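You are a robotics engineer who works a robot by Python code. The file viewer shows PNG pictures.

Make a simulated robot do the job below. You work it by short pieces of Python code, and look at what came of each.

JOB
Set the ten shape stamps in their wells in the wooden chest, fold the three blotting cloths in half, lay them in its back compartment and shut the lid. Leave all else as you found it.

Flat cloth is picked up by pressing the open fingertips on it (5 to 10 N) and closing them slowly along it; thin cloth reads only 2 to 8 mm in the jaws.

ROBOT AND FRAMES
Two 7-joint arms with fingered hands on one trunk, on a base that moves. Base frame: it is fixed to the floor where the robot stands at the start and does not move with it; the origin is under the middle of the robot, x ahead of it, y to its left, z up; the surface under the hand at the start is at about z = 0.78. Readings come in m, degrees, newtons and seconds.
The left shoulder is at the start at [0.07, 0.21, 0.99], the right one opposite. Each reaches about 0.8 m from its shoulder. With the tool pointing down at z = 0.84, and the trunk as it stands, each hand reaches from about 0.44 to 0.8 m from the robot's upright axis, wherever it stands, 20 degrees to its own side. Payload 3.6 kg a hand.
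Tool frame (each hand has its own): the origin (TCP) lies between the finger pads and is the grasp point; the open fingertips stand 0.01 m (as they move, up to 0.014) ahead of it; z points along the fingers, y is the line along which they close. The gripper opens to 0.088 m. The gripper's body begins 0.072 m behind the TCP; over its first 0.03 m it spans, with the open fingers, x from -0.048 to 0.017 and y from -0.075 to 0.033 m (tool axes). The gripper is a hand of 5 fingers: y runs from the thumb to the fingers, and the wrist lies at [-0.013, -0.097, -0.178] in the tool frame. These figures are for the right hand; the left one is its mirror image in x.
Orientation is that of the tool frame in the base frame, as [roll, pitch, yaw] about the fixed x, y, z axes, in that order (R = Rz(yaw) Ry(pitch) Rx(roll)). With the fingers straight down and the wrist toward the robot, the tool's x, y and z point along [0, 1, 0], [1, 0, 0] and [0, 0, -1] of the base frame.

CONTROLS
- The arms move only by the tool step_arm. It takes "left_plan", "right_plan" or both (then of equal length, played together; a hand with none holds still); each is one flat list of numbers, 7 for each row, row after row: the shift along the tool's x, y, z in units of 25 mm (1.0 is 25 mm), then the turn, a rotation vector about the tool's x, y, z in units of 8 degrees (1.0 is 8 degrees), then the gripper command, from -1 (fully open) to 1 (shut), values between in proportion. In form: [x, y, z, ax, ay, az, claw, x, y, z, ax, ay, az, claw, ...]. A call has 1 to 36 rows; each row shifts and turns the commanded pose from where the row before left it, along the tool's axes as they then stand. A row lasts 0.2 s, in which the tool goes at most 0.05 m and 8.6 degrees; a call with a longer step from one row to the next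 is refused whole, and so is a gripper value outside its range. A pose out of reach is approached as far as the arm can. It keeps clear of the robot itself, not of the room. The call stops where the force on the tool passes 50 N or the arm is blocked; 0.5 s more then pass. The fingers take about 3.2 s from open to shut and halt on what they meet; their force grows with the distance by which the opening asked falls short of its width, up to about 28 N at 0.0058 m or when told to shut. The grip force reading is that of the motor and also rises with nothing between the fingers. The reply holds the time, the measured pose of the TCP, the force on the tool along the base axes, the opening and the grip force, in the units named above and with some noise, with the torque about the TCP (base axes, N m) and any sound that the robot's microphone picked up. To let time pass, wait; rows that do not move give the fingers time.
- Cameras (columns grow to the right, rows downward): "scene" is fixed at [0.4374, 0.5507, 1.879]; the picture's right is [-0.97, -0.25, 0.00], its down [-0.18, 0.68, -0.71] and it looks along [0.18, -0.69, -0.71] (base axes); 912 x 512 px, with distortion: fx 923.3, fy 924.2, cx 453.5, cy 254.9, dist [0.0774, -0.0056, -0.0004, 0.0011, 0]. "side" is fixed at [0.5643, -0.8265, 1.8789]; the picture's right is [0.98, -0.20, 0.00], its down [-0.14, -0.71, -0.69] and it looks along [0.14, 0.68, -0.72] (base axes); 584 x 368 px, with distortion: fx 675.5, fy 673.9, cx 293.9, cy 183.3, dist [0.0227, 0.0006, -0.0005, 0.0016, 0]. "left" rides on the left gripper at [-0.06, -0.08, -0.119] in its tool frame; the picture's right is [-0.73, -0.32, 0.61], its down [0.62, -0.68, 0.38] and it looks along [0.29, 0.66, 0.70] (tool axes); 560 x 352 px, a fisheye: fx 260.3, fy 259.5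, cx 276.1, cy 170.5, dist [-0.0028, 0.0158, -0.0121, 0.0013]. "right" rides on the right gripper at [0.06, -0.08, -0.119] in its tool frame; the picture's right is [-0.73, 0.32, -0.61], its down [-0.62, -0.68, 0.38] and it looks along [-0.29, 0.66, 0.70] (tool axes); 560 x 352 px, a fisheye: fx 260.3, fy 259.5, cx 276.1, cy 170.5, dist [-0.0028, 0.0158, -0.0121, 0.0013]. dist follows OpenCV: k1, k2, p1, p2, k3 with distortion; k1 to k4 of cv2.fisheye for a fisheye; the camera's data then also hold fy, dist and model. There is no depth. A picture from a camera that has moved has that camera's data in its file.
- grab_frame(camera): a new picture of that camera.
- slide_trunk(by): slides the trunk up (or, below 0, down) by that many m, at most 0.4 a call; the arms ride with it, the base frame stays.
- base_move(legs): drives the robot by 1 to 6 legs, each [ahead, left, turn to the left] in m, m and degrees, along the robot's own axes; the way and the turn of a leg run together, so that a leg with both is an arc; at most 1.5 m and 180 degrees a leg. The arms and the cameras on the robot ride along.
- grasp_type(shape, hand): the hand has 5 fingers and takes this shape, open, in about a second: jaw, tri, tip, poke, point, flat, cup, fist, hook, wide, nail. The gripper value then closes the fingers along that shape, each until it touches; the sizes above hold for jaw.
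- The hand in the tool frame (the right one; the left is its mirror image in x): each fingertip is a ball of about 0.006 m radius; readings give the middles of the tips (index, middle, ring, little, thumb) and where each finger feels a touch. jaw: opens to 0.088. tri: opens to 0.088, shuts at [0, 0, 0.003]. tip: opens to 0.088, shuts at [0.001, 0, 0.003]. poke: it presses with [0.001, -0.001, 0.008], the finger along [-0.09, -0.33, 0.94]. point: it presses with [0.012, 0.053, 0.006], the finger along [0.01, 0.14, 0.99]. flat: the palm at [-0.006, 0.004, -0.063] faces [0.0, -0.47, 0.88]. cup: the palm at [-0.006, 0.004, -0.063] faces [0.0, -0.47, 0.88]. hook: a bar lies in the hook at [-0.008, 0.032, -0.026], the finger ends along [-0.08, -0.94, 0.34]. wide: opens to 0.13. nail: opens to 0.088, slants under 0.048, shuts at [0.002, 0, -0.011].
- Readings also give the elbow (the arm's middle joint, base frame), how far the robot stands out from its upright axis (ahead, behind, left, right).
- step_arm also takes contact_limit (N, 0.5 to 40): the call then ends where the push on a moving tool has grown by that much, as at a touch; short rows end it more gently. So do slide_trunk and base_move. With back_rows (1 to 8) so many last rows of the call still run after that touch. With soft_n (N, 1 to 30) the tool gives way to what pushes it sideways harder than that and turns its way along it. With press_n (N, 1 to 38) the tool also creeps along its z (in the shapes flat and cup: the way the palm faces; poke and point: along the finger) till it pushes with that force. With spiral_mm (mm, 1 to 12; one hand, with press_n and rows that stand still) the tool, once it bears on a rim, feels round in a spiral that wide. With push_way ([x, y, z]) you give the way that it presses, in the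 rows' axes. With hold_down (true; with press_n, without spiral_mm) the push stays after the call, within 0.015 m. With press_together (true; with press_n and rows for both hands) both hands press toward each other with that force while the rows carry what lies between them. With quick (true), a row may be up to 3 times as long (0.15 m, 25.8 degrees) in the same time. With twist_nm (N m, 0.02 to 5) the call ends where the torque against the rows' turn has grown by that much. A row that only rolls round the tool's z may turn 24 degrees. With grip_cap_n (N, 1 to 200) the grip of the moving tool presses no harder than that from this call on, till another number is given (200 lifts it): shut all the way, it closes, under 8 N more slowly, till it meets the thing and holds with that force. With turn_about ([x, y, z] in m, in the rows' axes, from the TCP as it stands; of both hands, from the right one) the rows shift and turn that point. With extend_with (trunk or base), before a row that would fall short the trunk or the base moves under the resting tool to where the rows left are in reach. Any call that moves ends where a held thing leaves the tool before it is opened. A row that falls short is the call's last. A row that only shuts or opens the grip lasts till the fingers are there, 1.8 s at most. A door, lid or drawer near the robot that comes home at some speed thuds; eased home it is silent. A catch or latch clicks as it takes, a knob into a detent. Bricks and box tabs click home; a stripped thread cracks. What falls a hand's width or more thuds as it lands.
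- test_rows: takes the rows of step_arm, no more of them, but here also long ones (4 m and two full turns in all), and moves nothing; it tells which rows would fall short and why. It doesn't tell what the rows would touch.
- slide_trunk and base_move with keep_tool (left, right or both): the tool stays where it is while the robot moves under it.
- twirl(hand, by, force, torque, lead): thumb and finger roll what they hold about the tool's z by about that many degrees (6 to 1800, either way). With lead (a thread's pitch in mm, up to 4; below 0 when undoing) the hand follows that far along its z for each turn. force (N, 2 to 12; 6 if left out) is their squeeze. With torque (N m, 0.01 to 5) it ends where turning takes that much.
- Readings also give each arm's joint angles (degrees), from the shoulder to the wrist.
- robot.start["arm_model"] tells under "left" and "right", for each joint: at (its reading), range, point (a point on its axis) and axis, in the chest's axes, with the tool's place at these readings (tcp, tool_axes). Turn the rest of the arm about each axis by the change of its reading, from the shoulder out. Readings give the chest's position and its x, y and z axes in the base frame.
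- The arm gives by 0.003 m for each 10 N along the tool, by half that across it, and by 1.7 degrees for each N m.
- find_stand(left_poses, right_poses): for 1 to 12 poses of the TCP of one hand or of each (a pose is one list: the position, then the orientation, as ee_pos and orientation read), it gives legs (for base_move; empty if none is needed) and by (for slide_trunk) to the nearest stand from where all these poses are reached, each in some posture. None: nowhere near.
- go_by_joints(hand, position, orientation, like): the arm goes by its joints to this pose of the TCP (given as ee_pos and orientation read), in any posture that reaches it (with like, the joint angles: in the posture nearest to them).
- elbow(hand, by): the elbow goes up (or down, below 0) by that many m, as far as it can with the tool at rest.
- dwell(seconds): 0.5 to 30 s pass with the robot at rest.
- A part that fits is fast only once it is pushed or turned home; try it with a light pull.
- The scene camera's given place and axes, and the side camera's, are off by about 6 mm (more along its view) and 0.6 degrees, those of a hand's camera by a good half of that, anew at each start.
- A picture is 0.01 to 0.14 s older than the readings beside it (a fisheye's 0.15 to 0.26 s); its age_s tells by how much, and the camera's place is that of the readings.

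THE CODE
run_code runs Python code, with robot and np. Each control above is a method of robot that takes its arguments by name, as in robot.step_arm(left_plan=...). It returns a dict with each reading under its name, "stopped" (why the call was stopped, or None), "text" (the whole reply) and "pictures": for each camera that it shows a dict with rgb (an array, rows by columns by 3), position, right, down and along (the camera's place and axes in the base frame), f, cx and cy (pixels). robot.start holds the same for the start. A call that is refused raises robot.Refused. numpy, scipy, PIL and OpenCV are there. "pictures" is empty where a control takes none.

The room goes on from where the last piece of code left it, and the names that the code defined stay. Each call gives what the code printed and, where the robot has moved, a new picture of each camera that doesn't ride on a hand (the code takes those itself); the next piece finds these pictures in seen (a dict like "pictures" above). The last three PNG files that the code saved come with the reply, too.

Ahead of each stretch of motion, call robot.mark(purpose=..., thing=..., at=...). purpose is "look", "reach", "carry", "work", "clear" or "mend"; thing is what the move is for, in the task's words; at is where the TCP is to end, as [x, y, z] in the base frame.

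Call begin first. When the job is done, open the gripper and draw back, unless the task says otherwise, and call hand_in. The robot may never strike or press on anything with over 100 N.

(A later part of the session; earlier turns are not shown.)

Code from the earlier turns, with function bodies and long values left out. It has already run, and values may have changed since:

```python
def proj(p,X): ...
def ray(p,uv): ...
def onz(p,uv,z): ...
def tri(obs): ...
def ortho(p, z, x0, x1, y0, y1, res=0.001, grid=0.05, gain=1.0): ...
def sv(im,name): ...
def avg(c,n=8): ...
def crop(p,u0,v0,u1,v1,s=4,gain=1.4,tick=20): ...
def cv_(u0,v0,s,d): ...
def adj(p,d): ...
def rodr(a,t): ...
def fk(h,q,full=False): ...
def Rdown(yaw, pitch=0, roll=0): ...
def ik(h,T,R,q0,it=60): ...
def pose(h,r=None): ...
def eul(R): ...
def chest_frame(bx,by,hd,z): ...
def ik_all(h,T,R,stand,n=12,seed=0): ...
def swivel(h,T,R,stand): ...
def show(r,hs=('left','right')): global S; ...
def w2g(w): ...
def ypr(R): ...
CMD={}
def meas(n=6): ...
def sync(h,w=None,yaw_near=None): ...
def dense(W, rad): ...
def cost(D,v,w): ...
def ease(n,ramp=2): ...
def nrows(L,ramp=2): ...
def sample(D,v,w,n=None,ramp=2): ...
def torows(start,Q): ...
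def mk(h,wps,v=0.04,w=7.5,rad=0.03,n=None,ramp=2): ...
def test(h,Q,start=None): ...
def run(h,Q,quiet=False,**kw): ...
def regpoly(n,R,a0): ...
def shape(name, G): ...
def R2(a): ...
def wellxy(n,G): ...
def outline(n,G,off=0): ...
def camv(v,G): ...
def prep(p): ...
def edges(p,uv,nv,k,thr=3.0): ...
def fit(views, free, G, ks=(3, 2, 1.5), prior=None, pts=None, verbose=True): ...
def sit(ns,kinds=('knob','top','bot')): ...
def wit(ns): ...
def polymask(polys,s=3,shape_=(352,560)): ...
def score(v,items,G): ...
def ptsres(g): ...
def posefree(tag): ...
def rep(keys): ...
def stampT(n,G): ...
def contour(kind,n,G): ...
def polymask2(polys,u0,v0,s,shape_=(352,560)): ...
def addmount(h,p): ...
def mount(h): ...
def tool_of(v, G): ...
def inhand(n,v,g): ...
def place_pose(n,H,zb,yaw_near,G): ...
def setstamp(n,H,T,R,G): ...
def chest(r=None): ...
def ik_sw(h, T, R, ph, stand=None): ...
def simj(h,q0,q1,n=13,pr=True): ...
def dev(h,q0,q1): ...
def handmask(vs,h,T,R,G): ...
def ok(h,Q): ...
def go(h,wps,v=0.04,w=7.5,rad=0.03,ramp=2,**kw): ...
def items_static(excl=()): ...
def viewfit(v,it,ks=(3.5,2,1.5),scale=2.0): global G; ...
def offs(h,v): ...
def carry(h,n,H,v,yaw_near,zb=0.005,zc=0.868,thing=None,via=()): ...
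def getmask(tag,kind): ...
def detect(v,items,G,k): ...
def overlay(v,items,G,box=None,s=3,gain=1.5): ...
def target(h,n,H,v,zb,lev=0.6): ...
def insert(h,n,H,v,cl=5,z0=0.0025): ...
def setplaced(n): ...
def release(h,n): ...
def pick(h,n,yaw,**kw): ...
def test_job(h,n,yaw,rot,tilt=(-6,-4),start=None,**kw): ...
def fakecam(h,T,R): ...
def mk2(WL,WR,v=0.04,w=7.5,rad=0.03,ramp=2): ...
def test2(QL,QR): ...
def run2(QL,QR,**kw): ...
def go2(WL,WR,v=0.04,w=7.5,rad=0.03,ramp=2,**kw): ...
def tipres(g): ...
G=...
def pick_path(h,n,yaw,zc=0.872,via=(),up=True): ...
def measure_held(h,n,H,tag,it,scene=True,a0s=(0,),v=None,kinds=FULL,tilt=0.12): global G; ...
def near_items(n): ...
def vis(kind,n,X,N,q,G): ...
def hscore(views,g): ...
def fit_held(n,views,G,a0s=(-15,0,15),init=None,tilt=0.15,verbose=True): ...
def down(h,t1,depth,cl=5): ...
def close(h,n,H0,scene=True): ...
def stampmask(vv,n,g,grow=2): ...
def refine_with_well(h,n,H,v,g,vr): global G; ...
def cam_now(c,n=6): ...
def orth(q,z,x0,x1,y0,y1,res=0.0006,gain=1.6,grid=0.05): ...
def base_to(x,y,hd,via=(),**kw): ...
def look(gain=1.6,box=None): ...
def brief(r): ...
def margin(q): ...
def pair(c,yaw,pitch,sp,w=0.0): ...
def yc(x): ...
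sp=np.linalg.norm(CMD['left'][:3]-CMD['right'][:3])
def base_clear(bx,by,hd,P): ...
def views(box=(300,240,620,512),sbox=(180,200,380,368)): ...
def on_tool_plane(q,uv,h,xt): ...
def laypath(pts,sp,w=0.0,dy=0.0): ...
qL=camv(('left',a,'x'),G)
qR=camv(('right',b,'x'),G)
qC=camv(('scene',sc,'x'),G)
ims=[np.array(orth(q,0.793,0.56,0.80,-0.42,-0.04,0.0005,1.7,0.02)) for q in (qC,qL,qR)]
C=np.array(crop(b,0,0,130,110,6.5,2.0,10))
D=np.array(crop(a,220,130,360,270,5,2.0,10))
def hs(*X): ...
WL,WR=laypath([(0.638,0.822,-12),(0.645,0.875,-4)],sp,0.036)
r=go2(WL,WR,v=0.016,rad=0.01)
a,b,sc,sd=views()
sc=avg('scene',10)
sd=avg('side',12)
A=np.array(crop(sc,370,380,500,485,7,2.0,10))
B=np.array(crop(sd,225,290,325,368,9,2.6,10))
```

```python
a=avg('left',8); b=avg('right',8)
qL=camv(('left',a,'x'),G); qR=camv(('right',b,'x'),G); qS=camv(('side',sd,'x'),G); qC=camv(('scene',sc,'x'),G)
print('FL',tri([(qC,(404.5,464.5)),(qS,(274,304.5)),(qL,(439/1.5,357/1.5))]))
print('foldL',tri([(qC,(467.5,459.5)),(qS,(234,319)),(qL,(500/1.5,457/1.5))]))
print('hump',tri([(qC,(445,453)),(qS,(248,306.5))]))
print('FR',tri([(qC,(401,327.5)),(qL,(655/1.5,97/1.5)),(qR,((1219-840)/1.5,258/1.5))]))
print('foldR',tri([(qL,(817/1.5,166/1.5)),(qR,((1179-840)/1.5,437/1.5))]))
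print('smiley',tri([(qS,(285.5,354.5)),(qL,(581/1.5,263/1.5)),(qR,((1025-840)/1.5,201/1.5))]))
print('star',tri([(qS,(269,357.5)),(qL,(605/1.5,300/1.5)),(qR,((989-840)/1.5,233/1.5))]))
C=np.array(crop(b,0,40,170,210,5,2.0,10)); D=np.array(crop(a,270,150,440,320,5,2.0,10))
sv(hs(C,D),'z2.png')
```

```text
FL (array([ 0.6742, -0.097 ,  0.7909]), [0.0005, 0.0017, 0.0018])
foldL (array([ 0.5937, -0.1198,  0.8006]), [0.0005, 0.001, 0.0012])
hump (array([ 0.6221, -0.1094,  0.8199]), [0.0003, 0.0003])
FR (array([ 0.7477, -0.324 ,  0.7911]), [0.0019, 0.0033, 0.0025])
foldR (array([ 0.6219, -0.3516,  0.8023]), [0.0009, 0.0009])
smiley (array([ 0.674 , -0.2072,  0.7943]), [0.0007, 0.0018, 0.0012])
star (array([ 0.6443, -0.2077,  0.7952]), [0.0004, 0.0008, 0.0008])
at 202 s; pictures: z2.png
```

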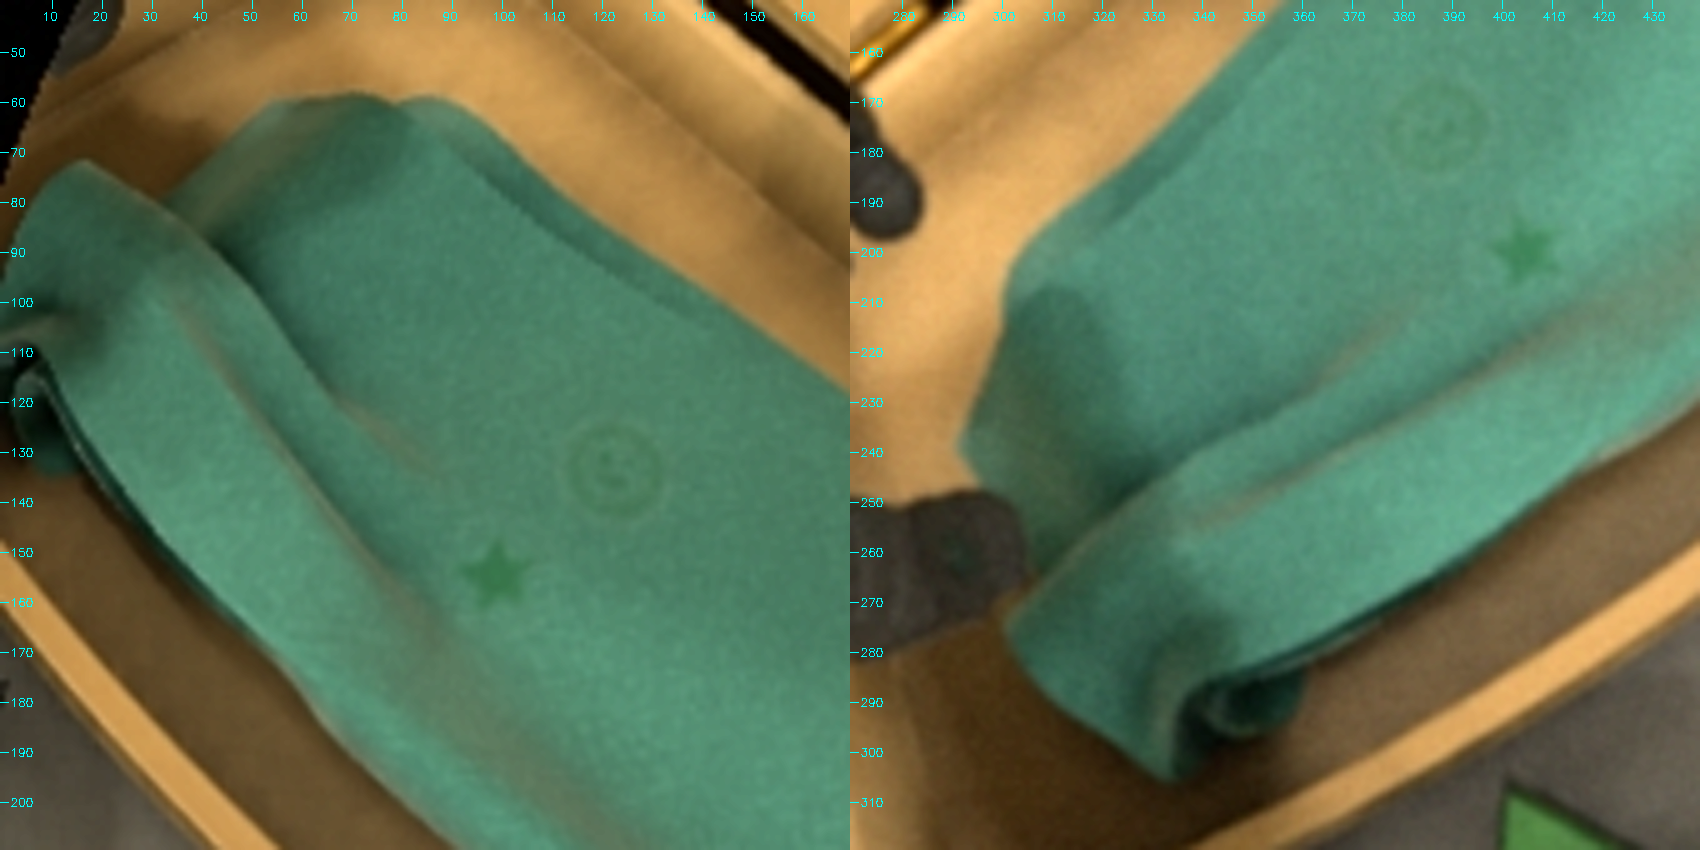

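```python
robot.mark(purpose='mend',thing='teal blotting cloth',at=[0.69,-0.122,0.798])
r=go('left',[np.r_[0.646,-0.127,0.835,3.85,8,0,0.013],np.r_[0.646,-0.127,0.804,3.85,8,0,0.013]],v=0.018,rad=0.01)
g=w2g(0.013)
r=robot.step_arm(left_plan=[0,0,0,0,0,0,g]*6,press_n=3,push_way=[0,np.sin(np.radians(8)),np.cos(np.radians(8))]); show(r,('left',)); brief(r)
a,b,sc,sd=views()
```

```text
STOPPED: stopped in row 7 (left hand): the held thing left the tool; the commanded pose is now the measured one
left t 204.8 [ 0.646  -0.1276  0.8048] yaw 3.7 z-axis [-0.137 -0.005 -0.991] F [0.4, -0.3, 0.3] w 0.0119 ff 0.1 q [68.9, -0.3, -90.7, 43.3, 50.3, -55.8, 56.5] elb [0.344, 0.046, 1.082]
  err mm [ 0.  -0.6  0.8] deg [ 0.21 -0.09 -0.15] rows 7
   ["left joints allow a turn about the tool's z of: [40.0, -20.0]", 'stopped in row 7 (left hand): the held thing left the tool; the commanded pose is now the measured one']
STOPPED: stopped in row 1 (left hand): the held thing left the tool; the commanded pose is now the measured one
left t 205.5 [ 0.646  -0.1275  0.8048] yaw 3.7 z-axis [-0.137 -0.005 -0.991] F [0.5, -0.4, 0.4] w 0.0127 ff 0.1 q [68.9, -0.3, -90.7, 43.3, 50.3, -55.8, 56.5] elb [0.344, 0.046, 1.082]
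left_ft_force: [0.5, -0.4, 0.4]
left_wrist_torque: [0.04, 0.1, 0.03]
left_finger_force: 0.1
left_fingertips: [[-0.0081, 0.0124, 0.0031], [0.0068, 0.0119, 0.0031], [0.0212, -0.005, -0.047], [0.0316, -0.007, -0.052], [-0.0003, -0.0131, 0.0024]]
right_ft_force: [0.1, 0.1, -0.4]
right_wrist_torque: [0.0, -0.02, -0.02]
right_finger_force: 0.0
right_fingertips: [[0.0081, 0.0241, 0.0029], [-0.0071, 0.0242, 0.0026], [-0.0207, -0.0056, -0.0469], [-0.0307, -0.007, -0.0522], [0.0002, -0.0245, 0.0034]]
at 205 s; pictures: scene, side, hands.png, fixed.png
```

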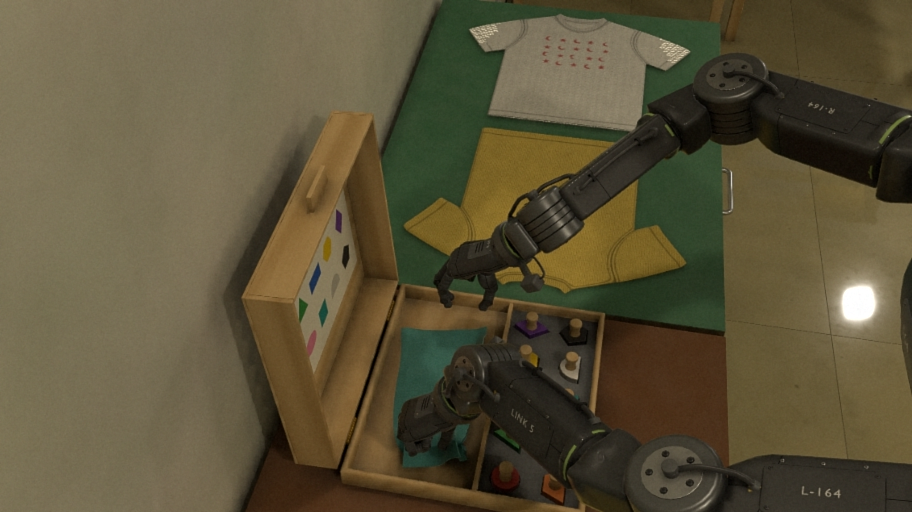

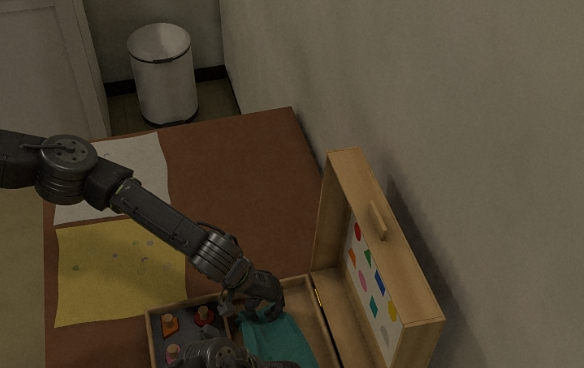

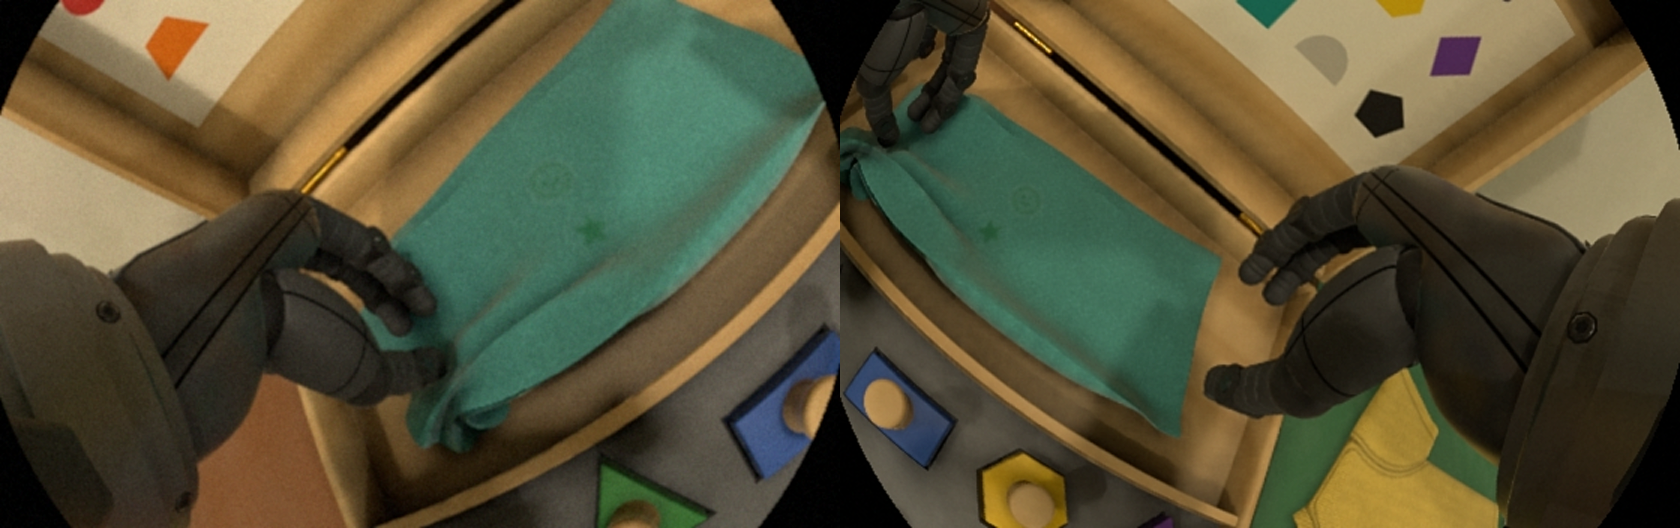

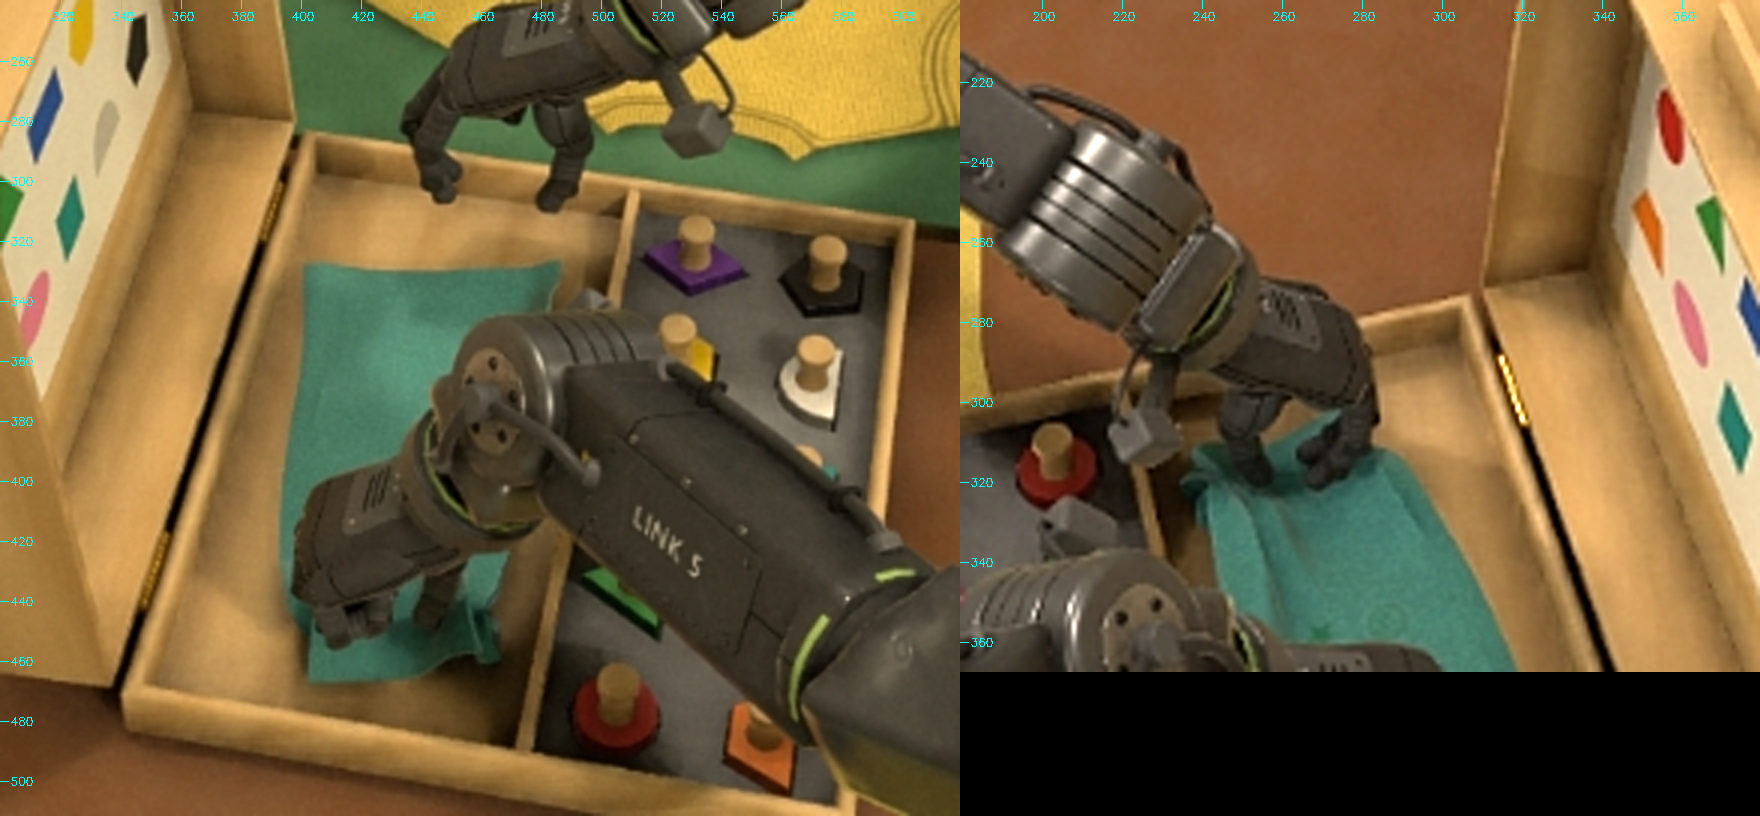

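```python
g=w2g(0.013)
for k in range(3):
    r=robot.step_arm(left_plan=[0,0,0,0,0,0,g]*6,press_n=3.5,push_way=[0,float(np.sin(np.radians(8))),float(np.cos(np.radians(8)))]); show(r,('left',))
    if not r['stopped']: break
brief(r)
```

```text
left t 207.6 [ 0.6459 -0.1277  0.7996] yaw 3.6 z-axis [-0.136 -0.005 -0.991] F [-0.1, -0.2, 3.1] w 0.0124 ff 0.0 q [68.3, -0.9, -90.6, 42.0, 50.2, -55.0, 56.1] elb [0.343, 0.043, 1.079]
left_ft_force: [-0.1, -0.2, 3.1]
left_mean force: [0.1, -0.19, 1.36]
left_wrist_torque: [0.03, 0.07, 0.01]
left_finger_force: 0.0
left_fingertips: [[-0.0065, 0.0107, 0.0034], [0.0068, 0.0119, 0.0031], [0.0212, -0.005, -0.047], [0.0316, -0.007, -0.052], [-0.0003, -0.0131, 0.0024]]
right_ft_force: [0.1, 0.3, -0.2]
right_mean force: [0.25, 0.32, -0.37]
right_wrist_torque: [-0.03, -0.01, -0.03]
right_finger_force: 0.1
right_fingertips: [[0.0081, 0.0241, 0.0029], [-0.0071, 0.0242, 0.0026], [-0.0207, -0.0056, -0.0469], [-0.0307, -0.007, -0.0522], [0.0002, -0.0245, 0.0034]]
at 208 s; pictures: scene, side
```

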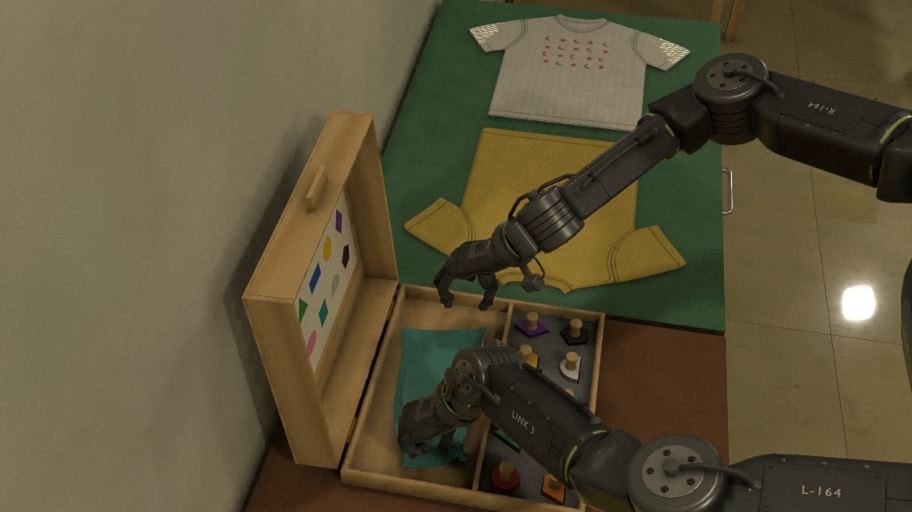

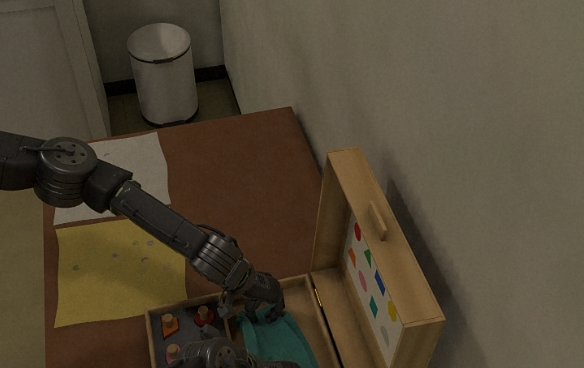

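```python
sync('left',0.013)
tgt=CMD['left']+np.array([0.040,0.003,0,0,-4,0,0])
Q=mk('left',[tgt],v=0.007)
print(test('left',Q) if 'test' in globals() else '')
r=run('left',Q,press_n=3,push_way=[0,0.1,0.995]); brief(r); sync('left',0.013)
a,b,sc,sd=views()
```

```text
left hand would fall short: row 7 (row 7: the arm is stretched; short by 0.006 m and 0.0 degrees; the last pose is in reach with the trunk moved by -0.05 m; with extend_with the robot looks for a place from which the rows are in reach)
left fingertips at the last pose, as now bent (base frame): [[0.696, -0.131, 0.796], [0.696, -0.117, 0.796], [0.682, -0.104, 0.847], [0.68, -0.095, 0.852], [0.672, -0.126, 0.797]]
left t 209.6 [ 0.679  -0.1252  0.7991] yaw 3.5 z-axis [-0.08   0.    -0.997] F [-1.2, -0.6, 3.0] w 0.0135 ff 0.2 q [68.1, -14.2, -86.7, 13.1, 54.4, -44.3, 40.7] elb [0.333, -0.027, 1.086]
  err mm [-6.9 -0.5 -0.5] deg [ 0.05  0.8  -0.1 ] rows 8
   ['left hand out of reach, approached as far as the arm can: row 6 (row 6: the arm is stretched; short by 0.0 m and 0.0 degrees)', "left joints allow a turn about the tool's z of: [20.0, 0.0]"]
left_ft_force: [-1.2, -0.6, 3.0]
left_wrist_torque: [-0.03, -0.07, 0.0]
left_finger_force: 0.2
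left_fingertips: [[-0.0085, 0.014, 0.0034], [0.0068, 0.0119, 0.0031], [0.0212, -0.005, -0.047], [0.0316, -0.007, -0.052], [-0.0003, -0.0131, 0.0024]]
right_ft_force: [0.4, 0.0, -0.2]
right_wrist_torque: [0.01, 0.02, -0.01]
right_finger_force: 0.0
right_fingertips: [[0.0081, 0.0241, 0.0029], [-0.0071, 0.0242, 0.0026], [-0.0207, -0.0056, -0.0469], [-0.0307, -0.007, -0.0522], [0.0002, -0.0245, 0.0034]]
at 210 s; pictures: scene, side, hands.png, fixed.png
```

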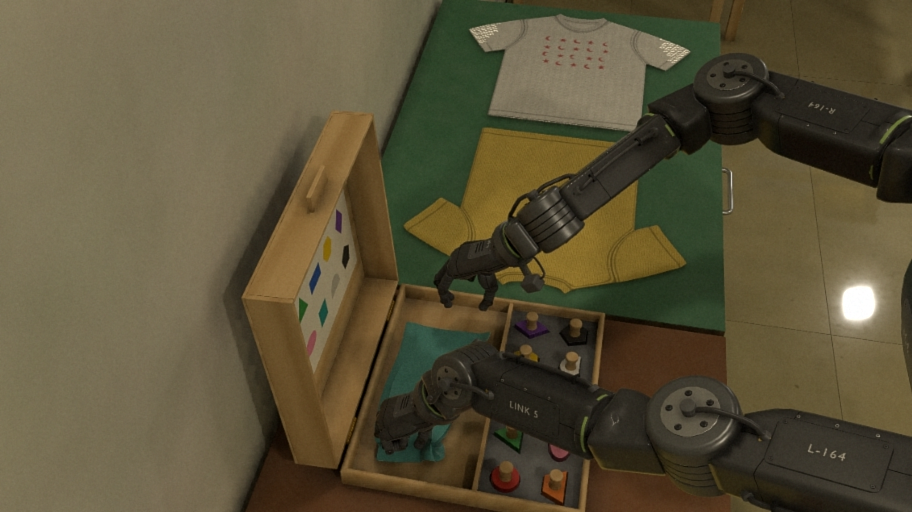

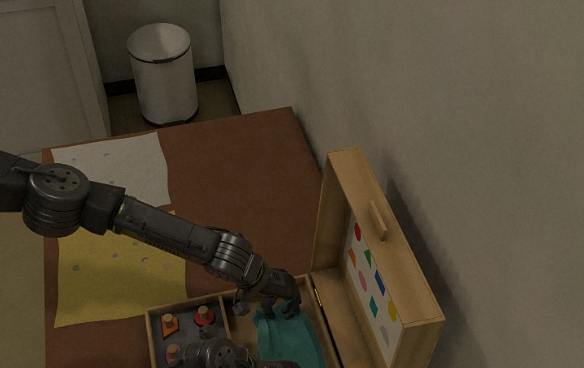

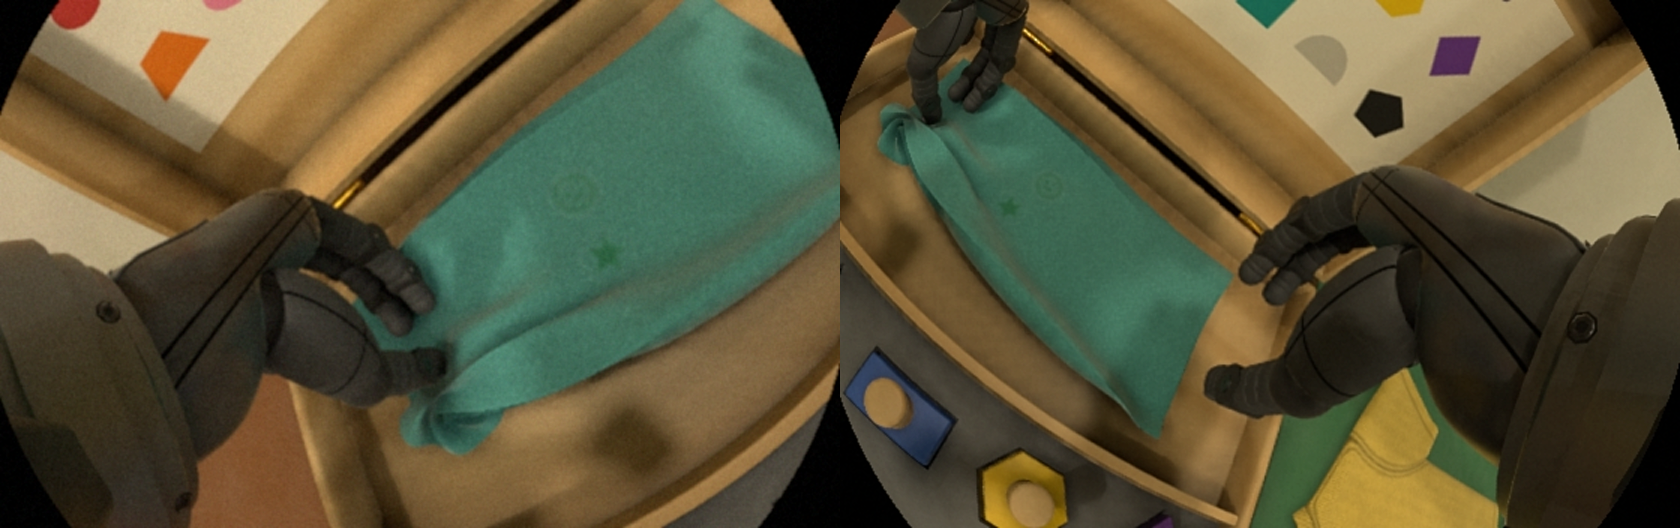

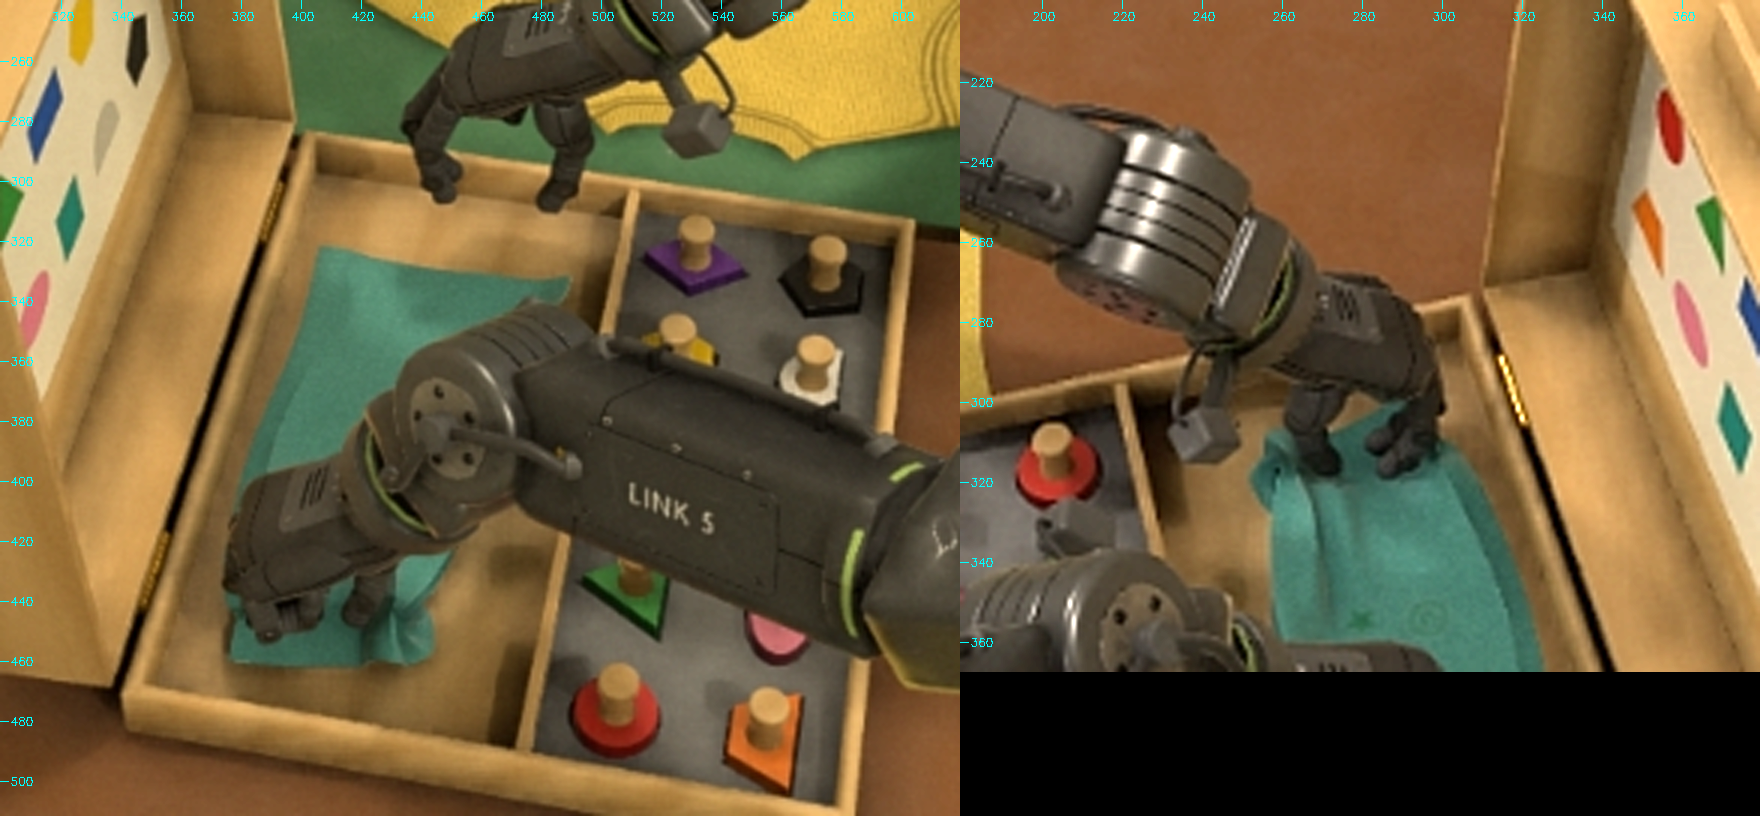

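```python
a=avg('left',8); b=avg('right',8); sc=avg('scene',10); sd=avg('side',12)
C=np.array(crop(b,10,40,110,140,8,2.2,10)); D=np.array(crop(a,255,220,355,320,8,2.2,10))
sv(hs(C,D),'z2.png')
A=np.array(crop(sc,365,400,465,480,8,2.0,10)); B=np.array(crop(sd,240,290,325,368,9,2.6,10))
sv(hs(A,B),'z1.png')
```

```text
at 210 s; pictures: z2.png, z1.png
```

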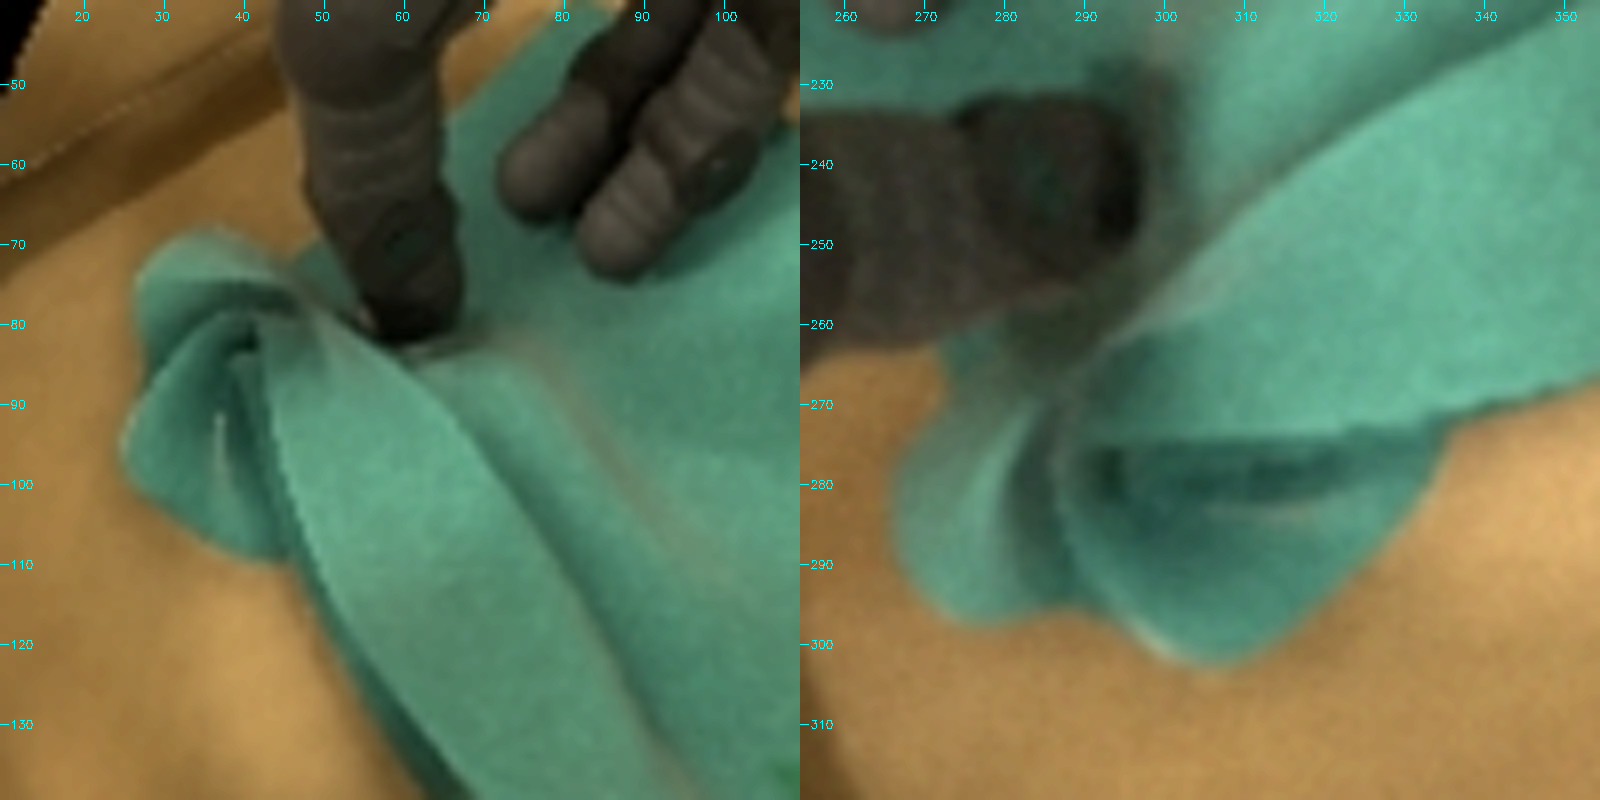

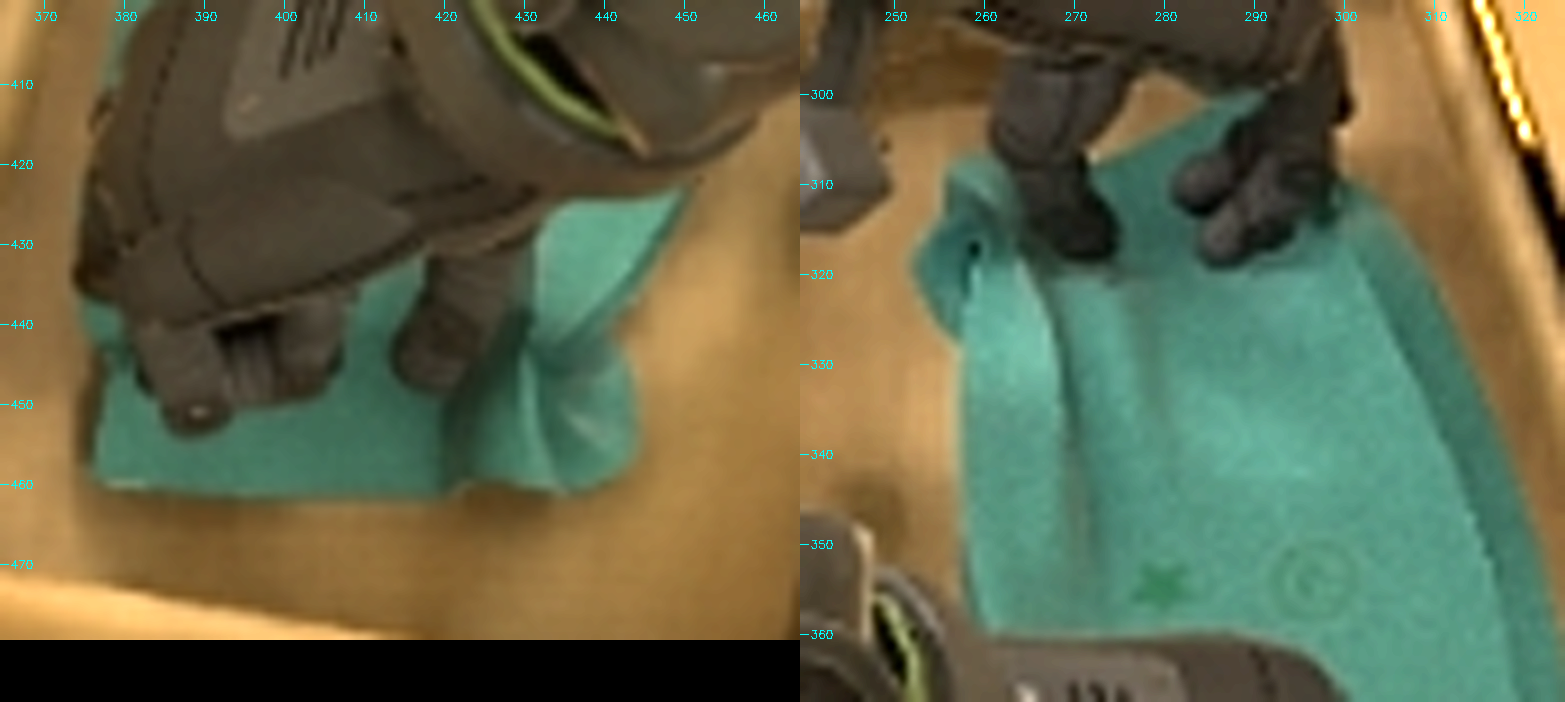

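```python
qL=camv(('left',a,'x'),G); qR=camv(('right',b,'x'),G); qS=camv(('side',sd,'x'),G); qC=camv(('scene',sc,'x'),G)
ims=[np.array(orth(q,0.793,0.58,0.78,-0.40,-0.06,0.0004,1.8,0.02)) for q in (qC,qR,qS,qL)]
sv(np.vstack([np.hstack(ims[:2]),np.hstack(ims[2:])]),'orth.png')
for uv in [(341,470),(403,285),(604,313)]: print(onz(qC,uv,0.812),onz(qC,(uv[0]-6,uv[1]-0.5),0.812))
```

```text
[ 0.7481 -0.0552  0.812 ] [ 0.7559 -0.0539  0.812 ]
[ 0.7659 -0.3932  0.812 ] [ 0.7753 -0.3918  0.812 ]
[ 0.4531 -0.4156  0.812 ] [ 0.4621 -0.4143  0.812 ]
at 210 s; pictures: orth.png
```

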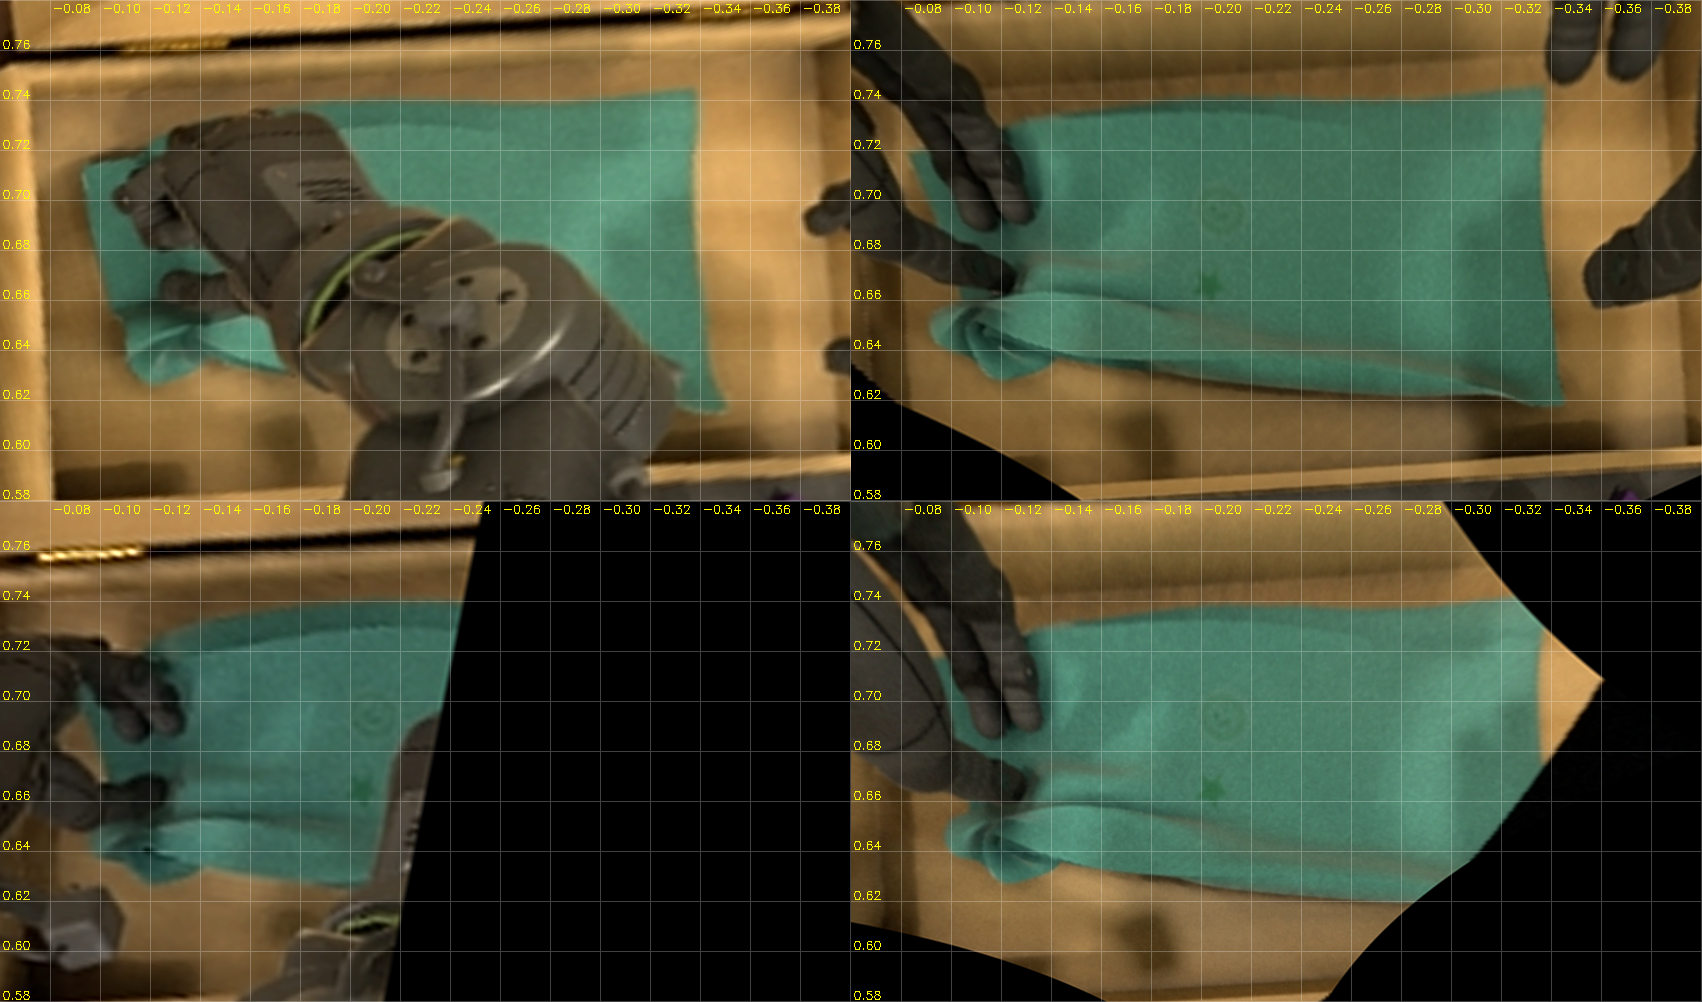

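```python
def yc(x): return -0.2297+(x-0.669)*np.tan(np.radians(3.85))
keys=[((0.7015,-0.227,0.799),0),((0.68,yc(0.68),0.94),-10),((0.74,yc(0.74),0.915),-35),((0.63,yc(0.63),0.806),-12)]
for stand in [(0.006,-0.153,3.7,1.192),(0.006,-0.153,3.7,1.142),(0.006,-0.153,3.7,1.11)]:
    print(stand)
    for c,p in keys:
        l,r_=pair(c,5,p,0.173)
        for h,q in(('left',l),('right',r_)):
            out=[]
            for ph in (70,100):
                s=ik_sw(h,q[:3],Rdown(*q[3:6]),ph,stand)
                out.append((ph,int(margin(s[0])),s[0].round().astype(int).tolist()) if s else None)
            print('  ',h[0],c[0],out)
```

```text
(0.006, -0.153, 3.7, 1.192)
   l 0.7015 [None, None]
   r 0.7015 [(70, 35, [76, 23, -111, 48, 69, -30, 45]), (100, 39, [63, 24, -78, 48, 51, -41, 35])]
   l 0.68 [(70, 25, [92, 3, -112, 65, 51, -56, 85]), (100, 14, [76, 6, -85, 65, 32, -67, 71])]
   r 0.68 [(70, 31, [95, 39, -116, 83, 49, -40, 71]), (100, 26, [70, 41, -76, 83, 40, -54, 51])]
   l 0.74 [(70, 20, [81, -2, -117, 52, 12, -52, 110]), (100, 23, [68, 0, -89, 52, -5, -53, 93])]
   r 0.74 [(70, 33, [82, 34, -114, 73, -7, -36, 114]), (100, 46, [61, 36, -77, 73, -5, -34, 83])]
   l 0.63 [(70, 24, [78, 2, -120, 67, 31, -55, 105]), (100, 19, [63, 6, -93, 67, 15, -62, 87])]
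   r 0.63 [(70, 31, [77, 40, -115, 85, 17, -39, 95]), (100, 36, [51, 42, -75, 85, 18, -45, 66])]
(0.006, -0.153, 3.7, 1.142)
   l 0.7015 [(70, 11, [78, -12, -116, 26, 73, -44, 58]), (100, 12, [72, -10, -87, 26, 47, -50, 53])]
   r 0.7015 [(70, 35, [82, 27, -112, 57, 69, -35, 48]), (100, 33, [67, 29, -78, 57, 51, -48, 37])]
   l 0.68 [(70, 21, [97, 5, -110, 68, 55, -59, 82]), (100, 9, [80, 6, -83, 68, 36, -71, 69])]
   r 0.68 [(70, 30, [102, 40, -116, 86, 56, -43, 66]), (100, 22, [75, 42, -76, 86, 45, -59, 49])]
   l 0.74 [(70, 23, [87, 1, -114, 59, 17, -55, 105]), (100, 23, [72, 3, -87, 59, 1, -57, 87])]
   r 0.74 [(70, 32, [89, 37, -115, 78, 2, -37, 108]), (100, 42, [66, 39, -76, 78, 4, -38, 76])]
   l 0.63 [(70, 22, [84, 4, -118, 75, 35, -59, 102]), (100, 13, [67, 9, -91, 75, 20, -68, 84])]
   r 0.63 [(70, 30, [85, 43, -117, 92, 24, -41, 91]), (100, 30, [56, 45, -75, 92, 23, -50, 63])]
(0.006, -0.153, 3.7, 1.11)
   l 0.7015 [(70, 15, [83, -8, -114, 35, 71, -48, 61]), (100, 16, [74, -6, -86, 35, 46, -56, 55])]
   r 0.7015 [(70, 34, [87, 29, -112, 62, 70, -38, 48]), (100, 29, [70, 31, -78, 62, 52, -52, 38])]
   l 0.68 [(70, 20, [100, 5, -109, 69, 58, -61, 79]), (100, 7, [83, 7, -82, 69, 39, -74, 67])]
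   r 0.68 [(70, 30, [106, 40, -116, 86, 61, -44, 63]), (100, 19, [79, 43, -76, 86, 49, -61, 48])]
   l 0.74 [(70, 24, [90, 2, -113, 62, 20, -56, 102]), (100, 21, [75, 4, -86, 62, 4, -59, 84])]
   r 0.74 [(70, 31, [93, 38, -115, 81, 7, -37, 104]), (100, 40, [69, 40, -76, 81, 9, -40, 72])]
   l 0.63 [(70, 19, [88, 6, -116, 78, 38, -61, 101]), (100, 10, [70, 10, -90, 78, 22, -71, 82])]
   r 0.63 [(70, 29, [90, 44, -118, 95, 29, -43, 88]), (100, 27, [59, 47, -74, 95, 27, -54, 62])]
at 210 s; pictures: none, as the robot has not moved
```

```python
robot.mark(purpose='mend',thing='teal blotting cloth',at=[0.691,-0.141,0.80])
sync('left',0.013); sync('right',0.036)
r=go2([np.r_[0.670,-0.128,0.83,4,2,0,0.02],np.r_[0.668,-0.139,0.89,7,0.3,0,0.036]],[np.r_[0.688,-0.313,0.89,7,0.3,0,0.036]],v=0.025,rad=0.02)
for h in('left','right'): r=robot.grasp_type(shape='tip',hand=h)
r=robot.slide_trunk(by=-0.06); show(r); brief(r)
for h in('left','right'): sync(h,0.088)
print(CMD)
a,b,sc,sd=views()
```

```text
left t 212.1 [ 0.6673 -0.1393  0.8899] yaw 7.2 z-axis [-0.005 -0.002 -1.   ] F [0.1, -0.3, 0.0] w 0.034 ff 0.0 q [76.4, 2.1, -90.3, 54.1, 45.5, -63.2, 67.0] elb [0.356, 0.06, 1.119]
right t 212.1 [ 0.6882 -0.3134  0.8897] yaw 7.0 z-axis [-0.005 -0.002 -1.   ] F [-0.1, 0.6, -0.3] w 0.0359 ff 0.0 q [82.3, 35.0, -100.2, 71.1, 60.8, -45.7, 48.2] elb [0.359, -0.496, 1.1509]
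  err left [-0.7 -0.3 -0.1] [-0.1 -0.   0.2]
  err right [ 0.2 -0.4 -0.3] [-0.1 -0.  -0. ]
  rows 6 ["left joints allow a turn about the tool's z of: [70.0, -30.0]", "right joints allow a turn about the tool's z of: [80.0, -60.0]"]
left t 215.2 [ 0.6672 -0.139   0.8305] yaw 7.1 z-axis [-0.005 -0.002 -1.   ] F [-0.1, 0.2, 0.6] w 0.0767 ff 0.1 q [76.7, 2.2, -91.1, 54.1, 46.1, -62.8, 67.3] elb [0.357, 0.06, 1.062]
right t 215.2 [ 0.6876 -0.3139  0.83  ] yaw 6.9 z-axis [-0.005 -0.002 -1.   ] F [0.3, 0.6, 0.5] w 0.0794 ff 0.0 q [82.8, 35.1, -101.3, 71.2, 61.1, -45.2, 48.6] elb [0.359, -0.497, 1.094]
left_ft_force: [-0.1, 0.2, 0.6]
left_wrist_torque: [-0.02, 0.03, 0.0]
left_finger_force: 0.1
left_fingertips: [[-0.0009, 0.0485, 0.0019], [0.0076, -0.0033, -0.0393], [0.0212, -0.005, -0.047], [0.0316, -0.007, -0.052], [-0.0003, -0.0498, 0.0011]]
right_ft_force: [0.3, 0.6, 0.5]
right_wrist_torque: [-0.06, 0.07, -0.04]
right_finger_force: 0.0
right_fingertips: [[0.0006, 0.0466, 0.003], [-0.0067, -0.0033, -0.0391], [-0.0207, -0.0056, -0.0469], [-0.0307, -0.007, -0.0522], [0.0002, -0.0502, 0.0012]]
{'right': array([ 0.6876, -0.3139,  0.83  ,  6.9   ,  0.3   , -0.1   ,  0.088 ]), 'left': array([ 0.6672, -0.139 ,  0.8305,  7.1   ,  0.3   , -0.1   ,  0.088 ])}
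at 217 s; pictures: scene, side, hands.png, fixed.png
```

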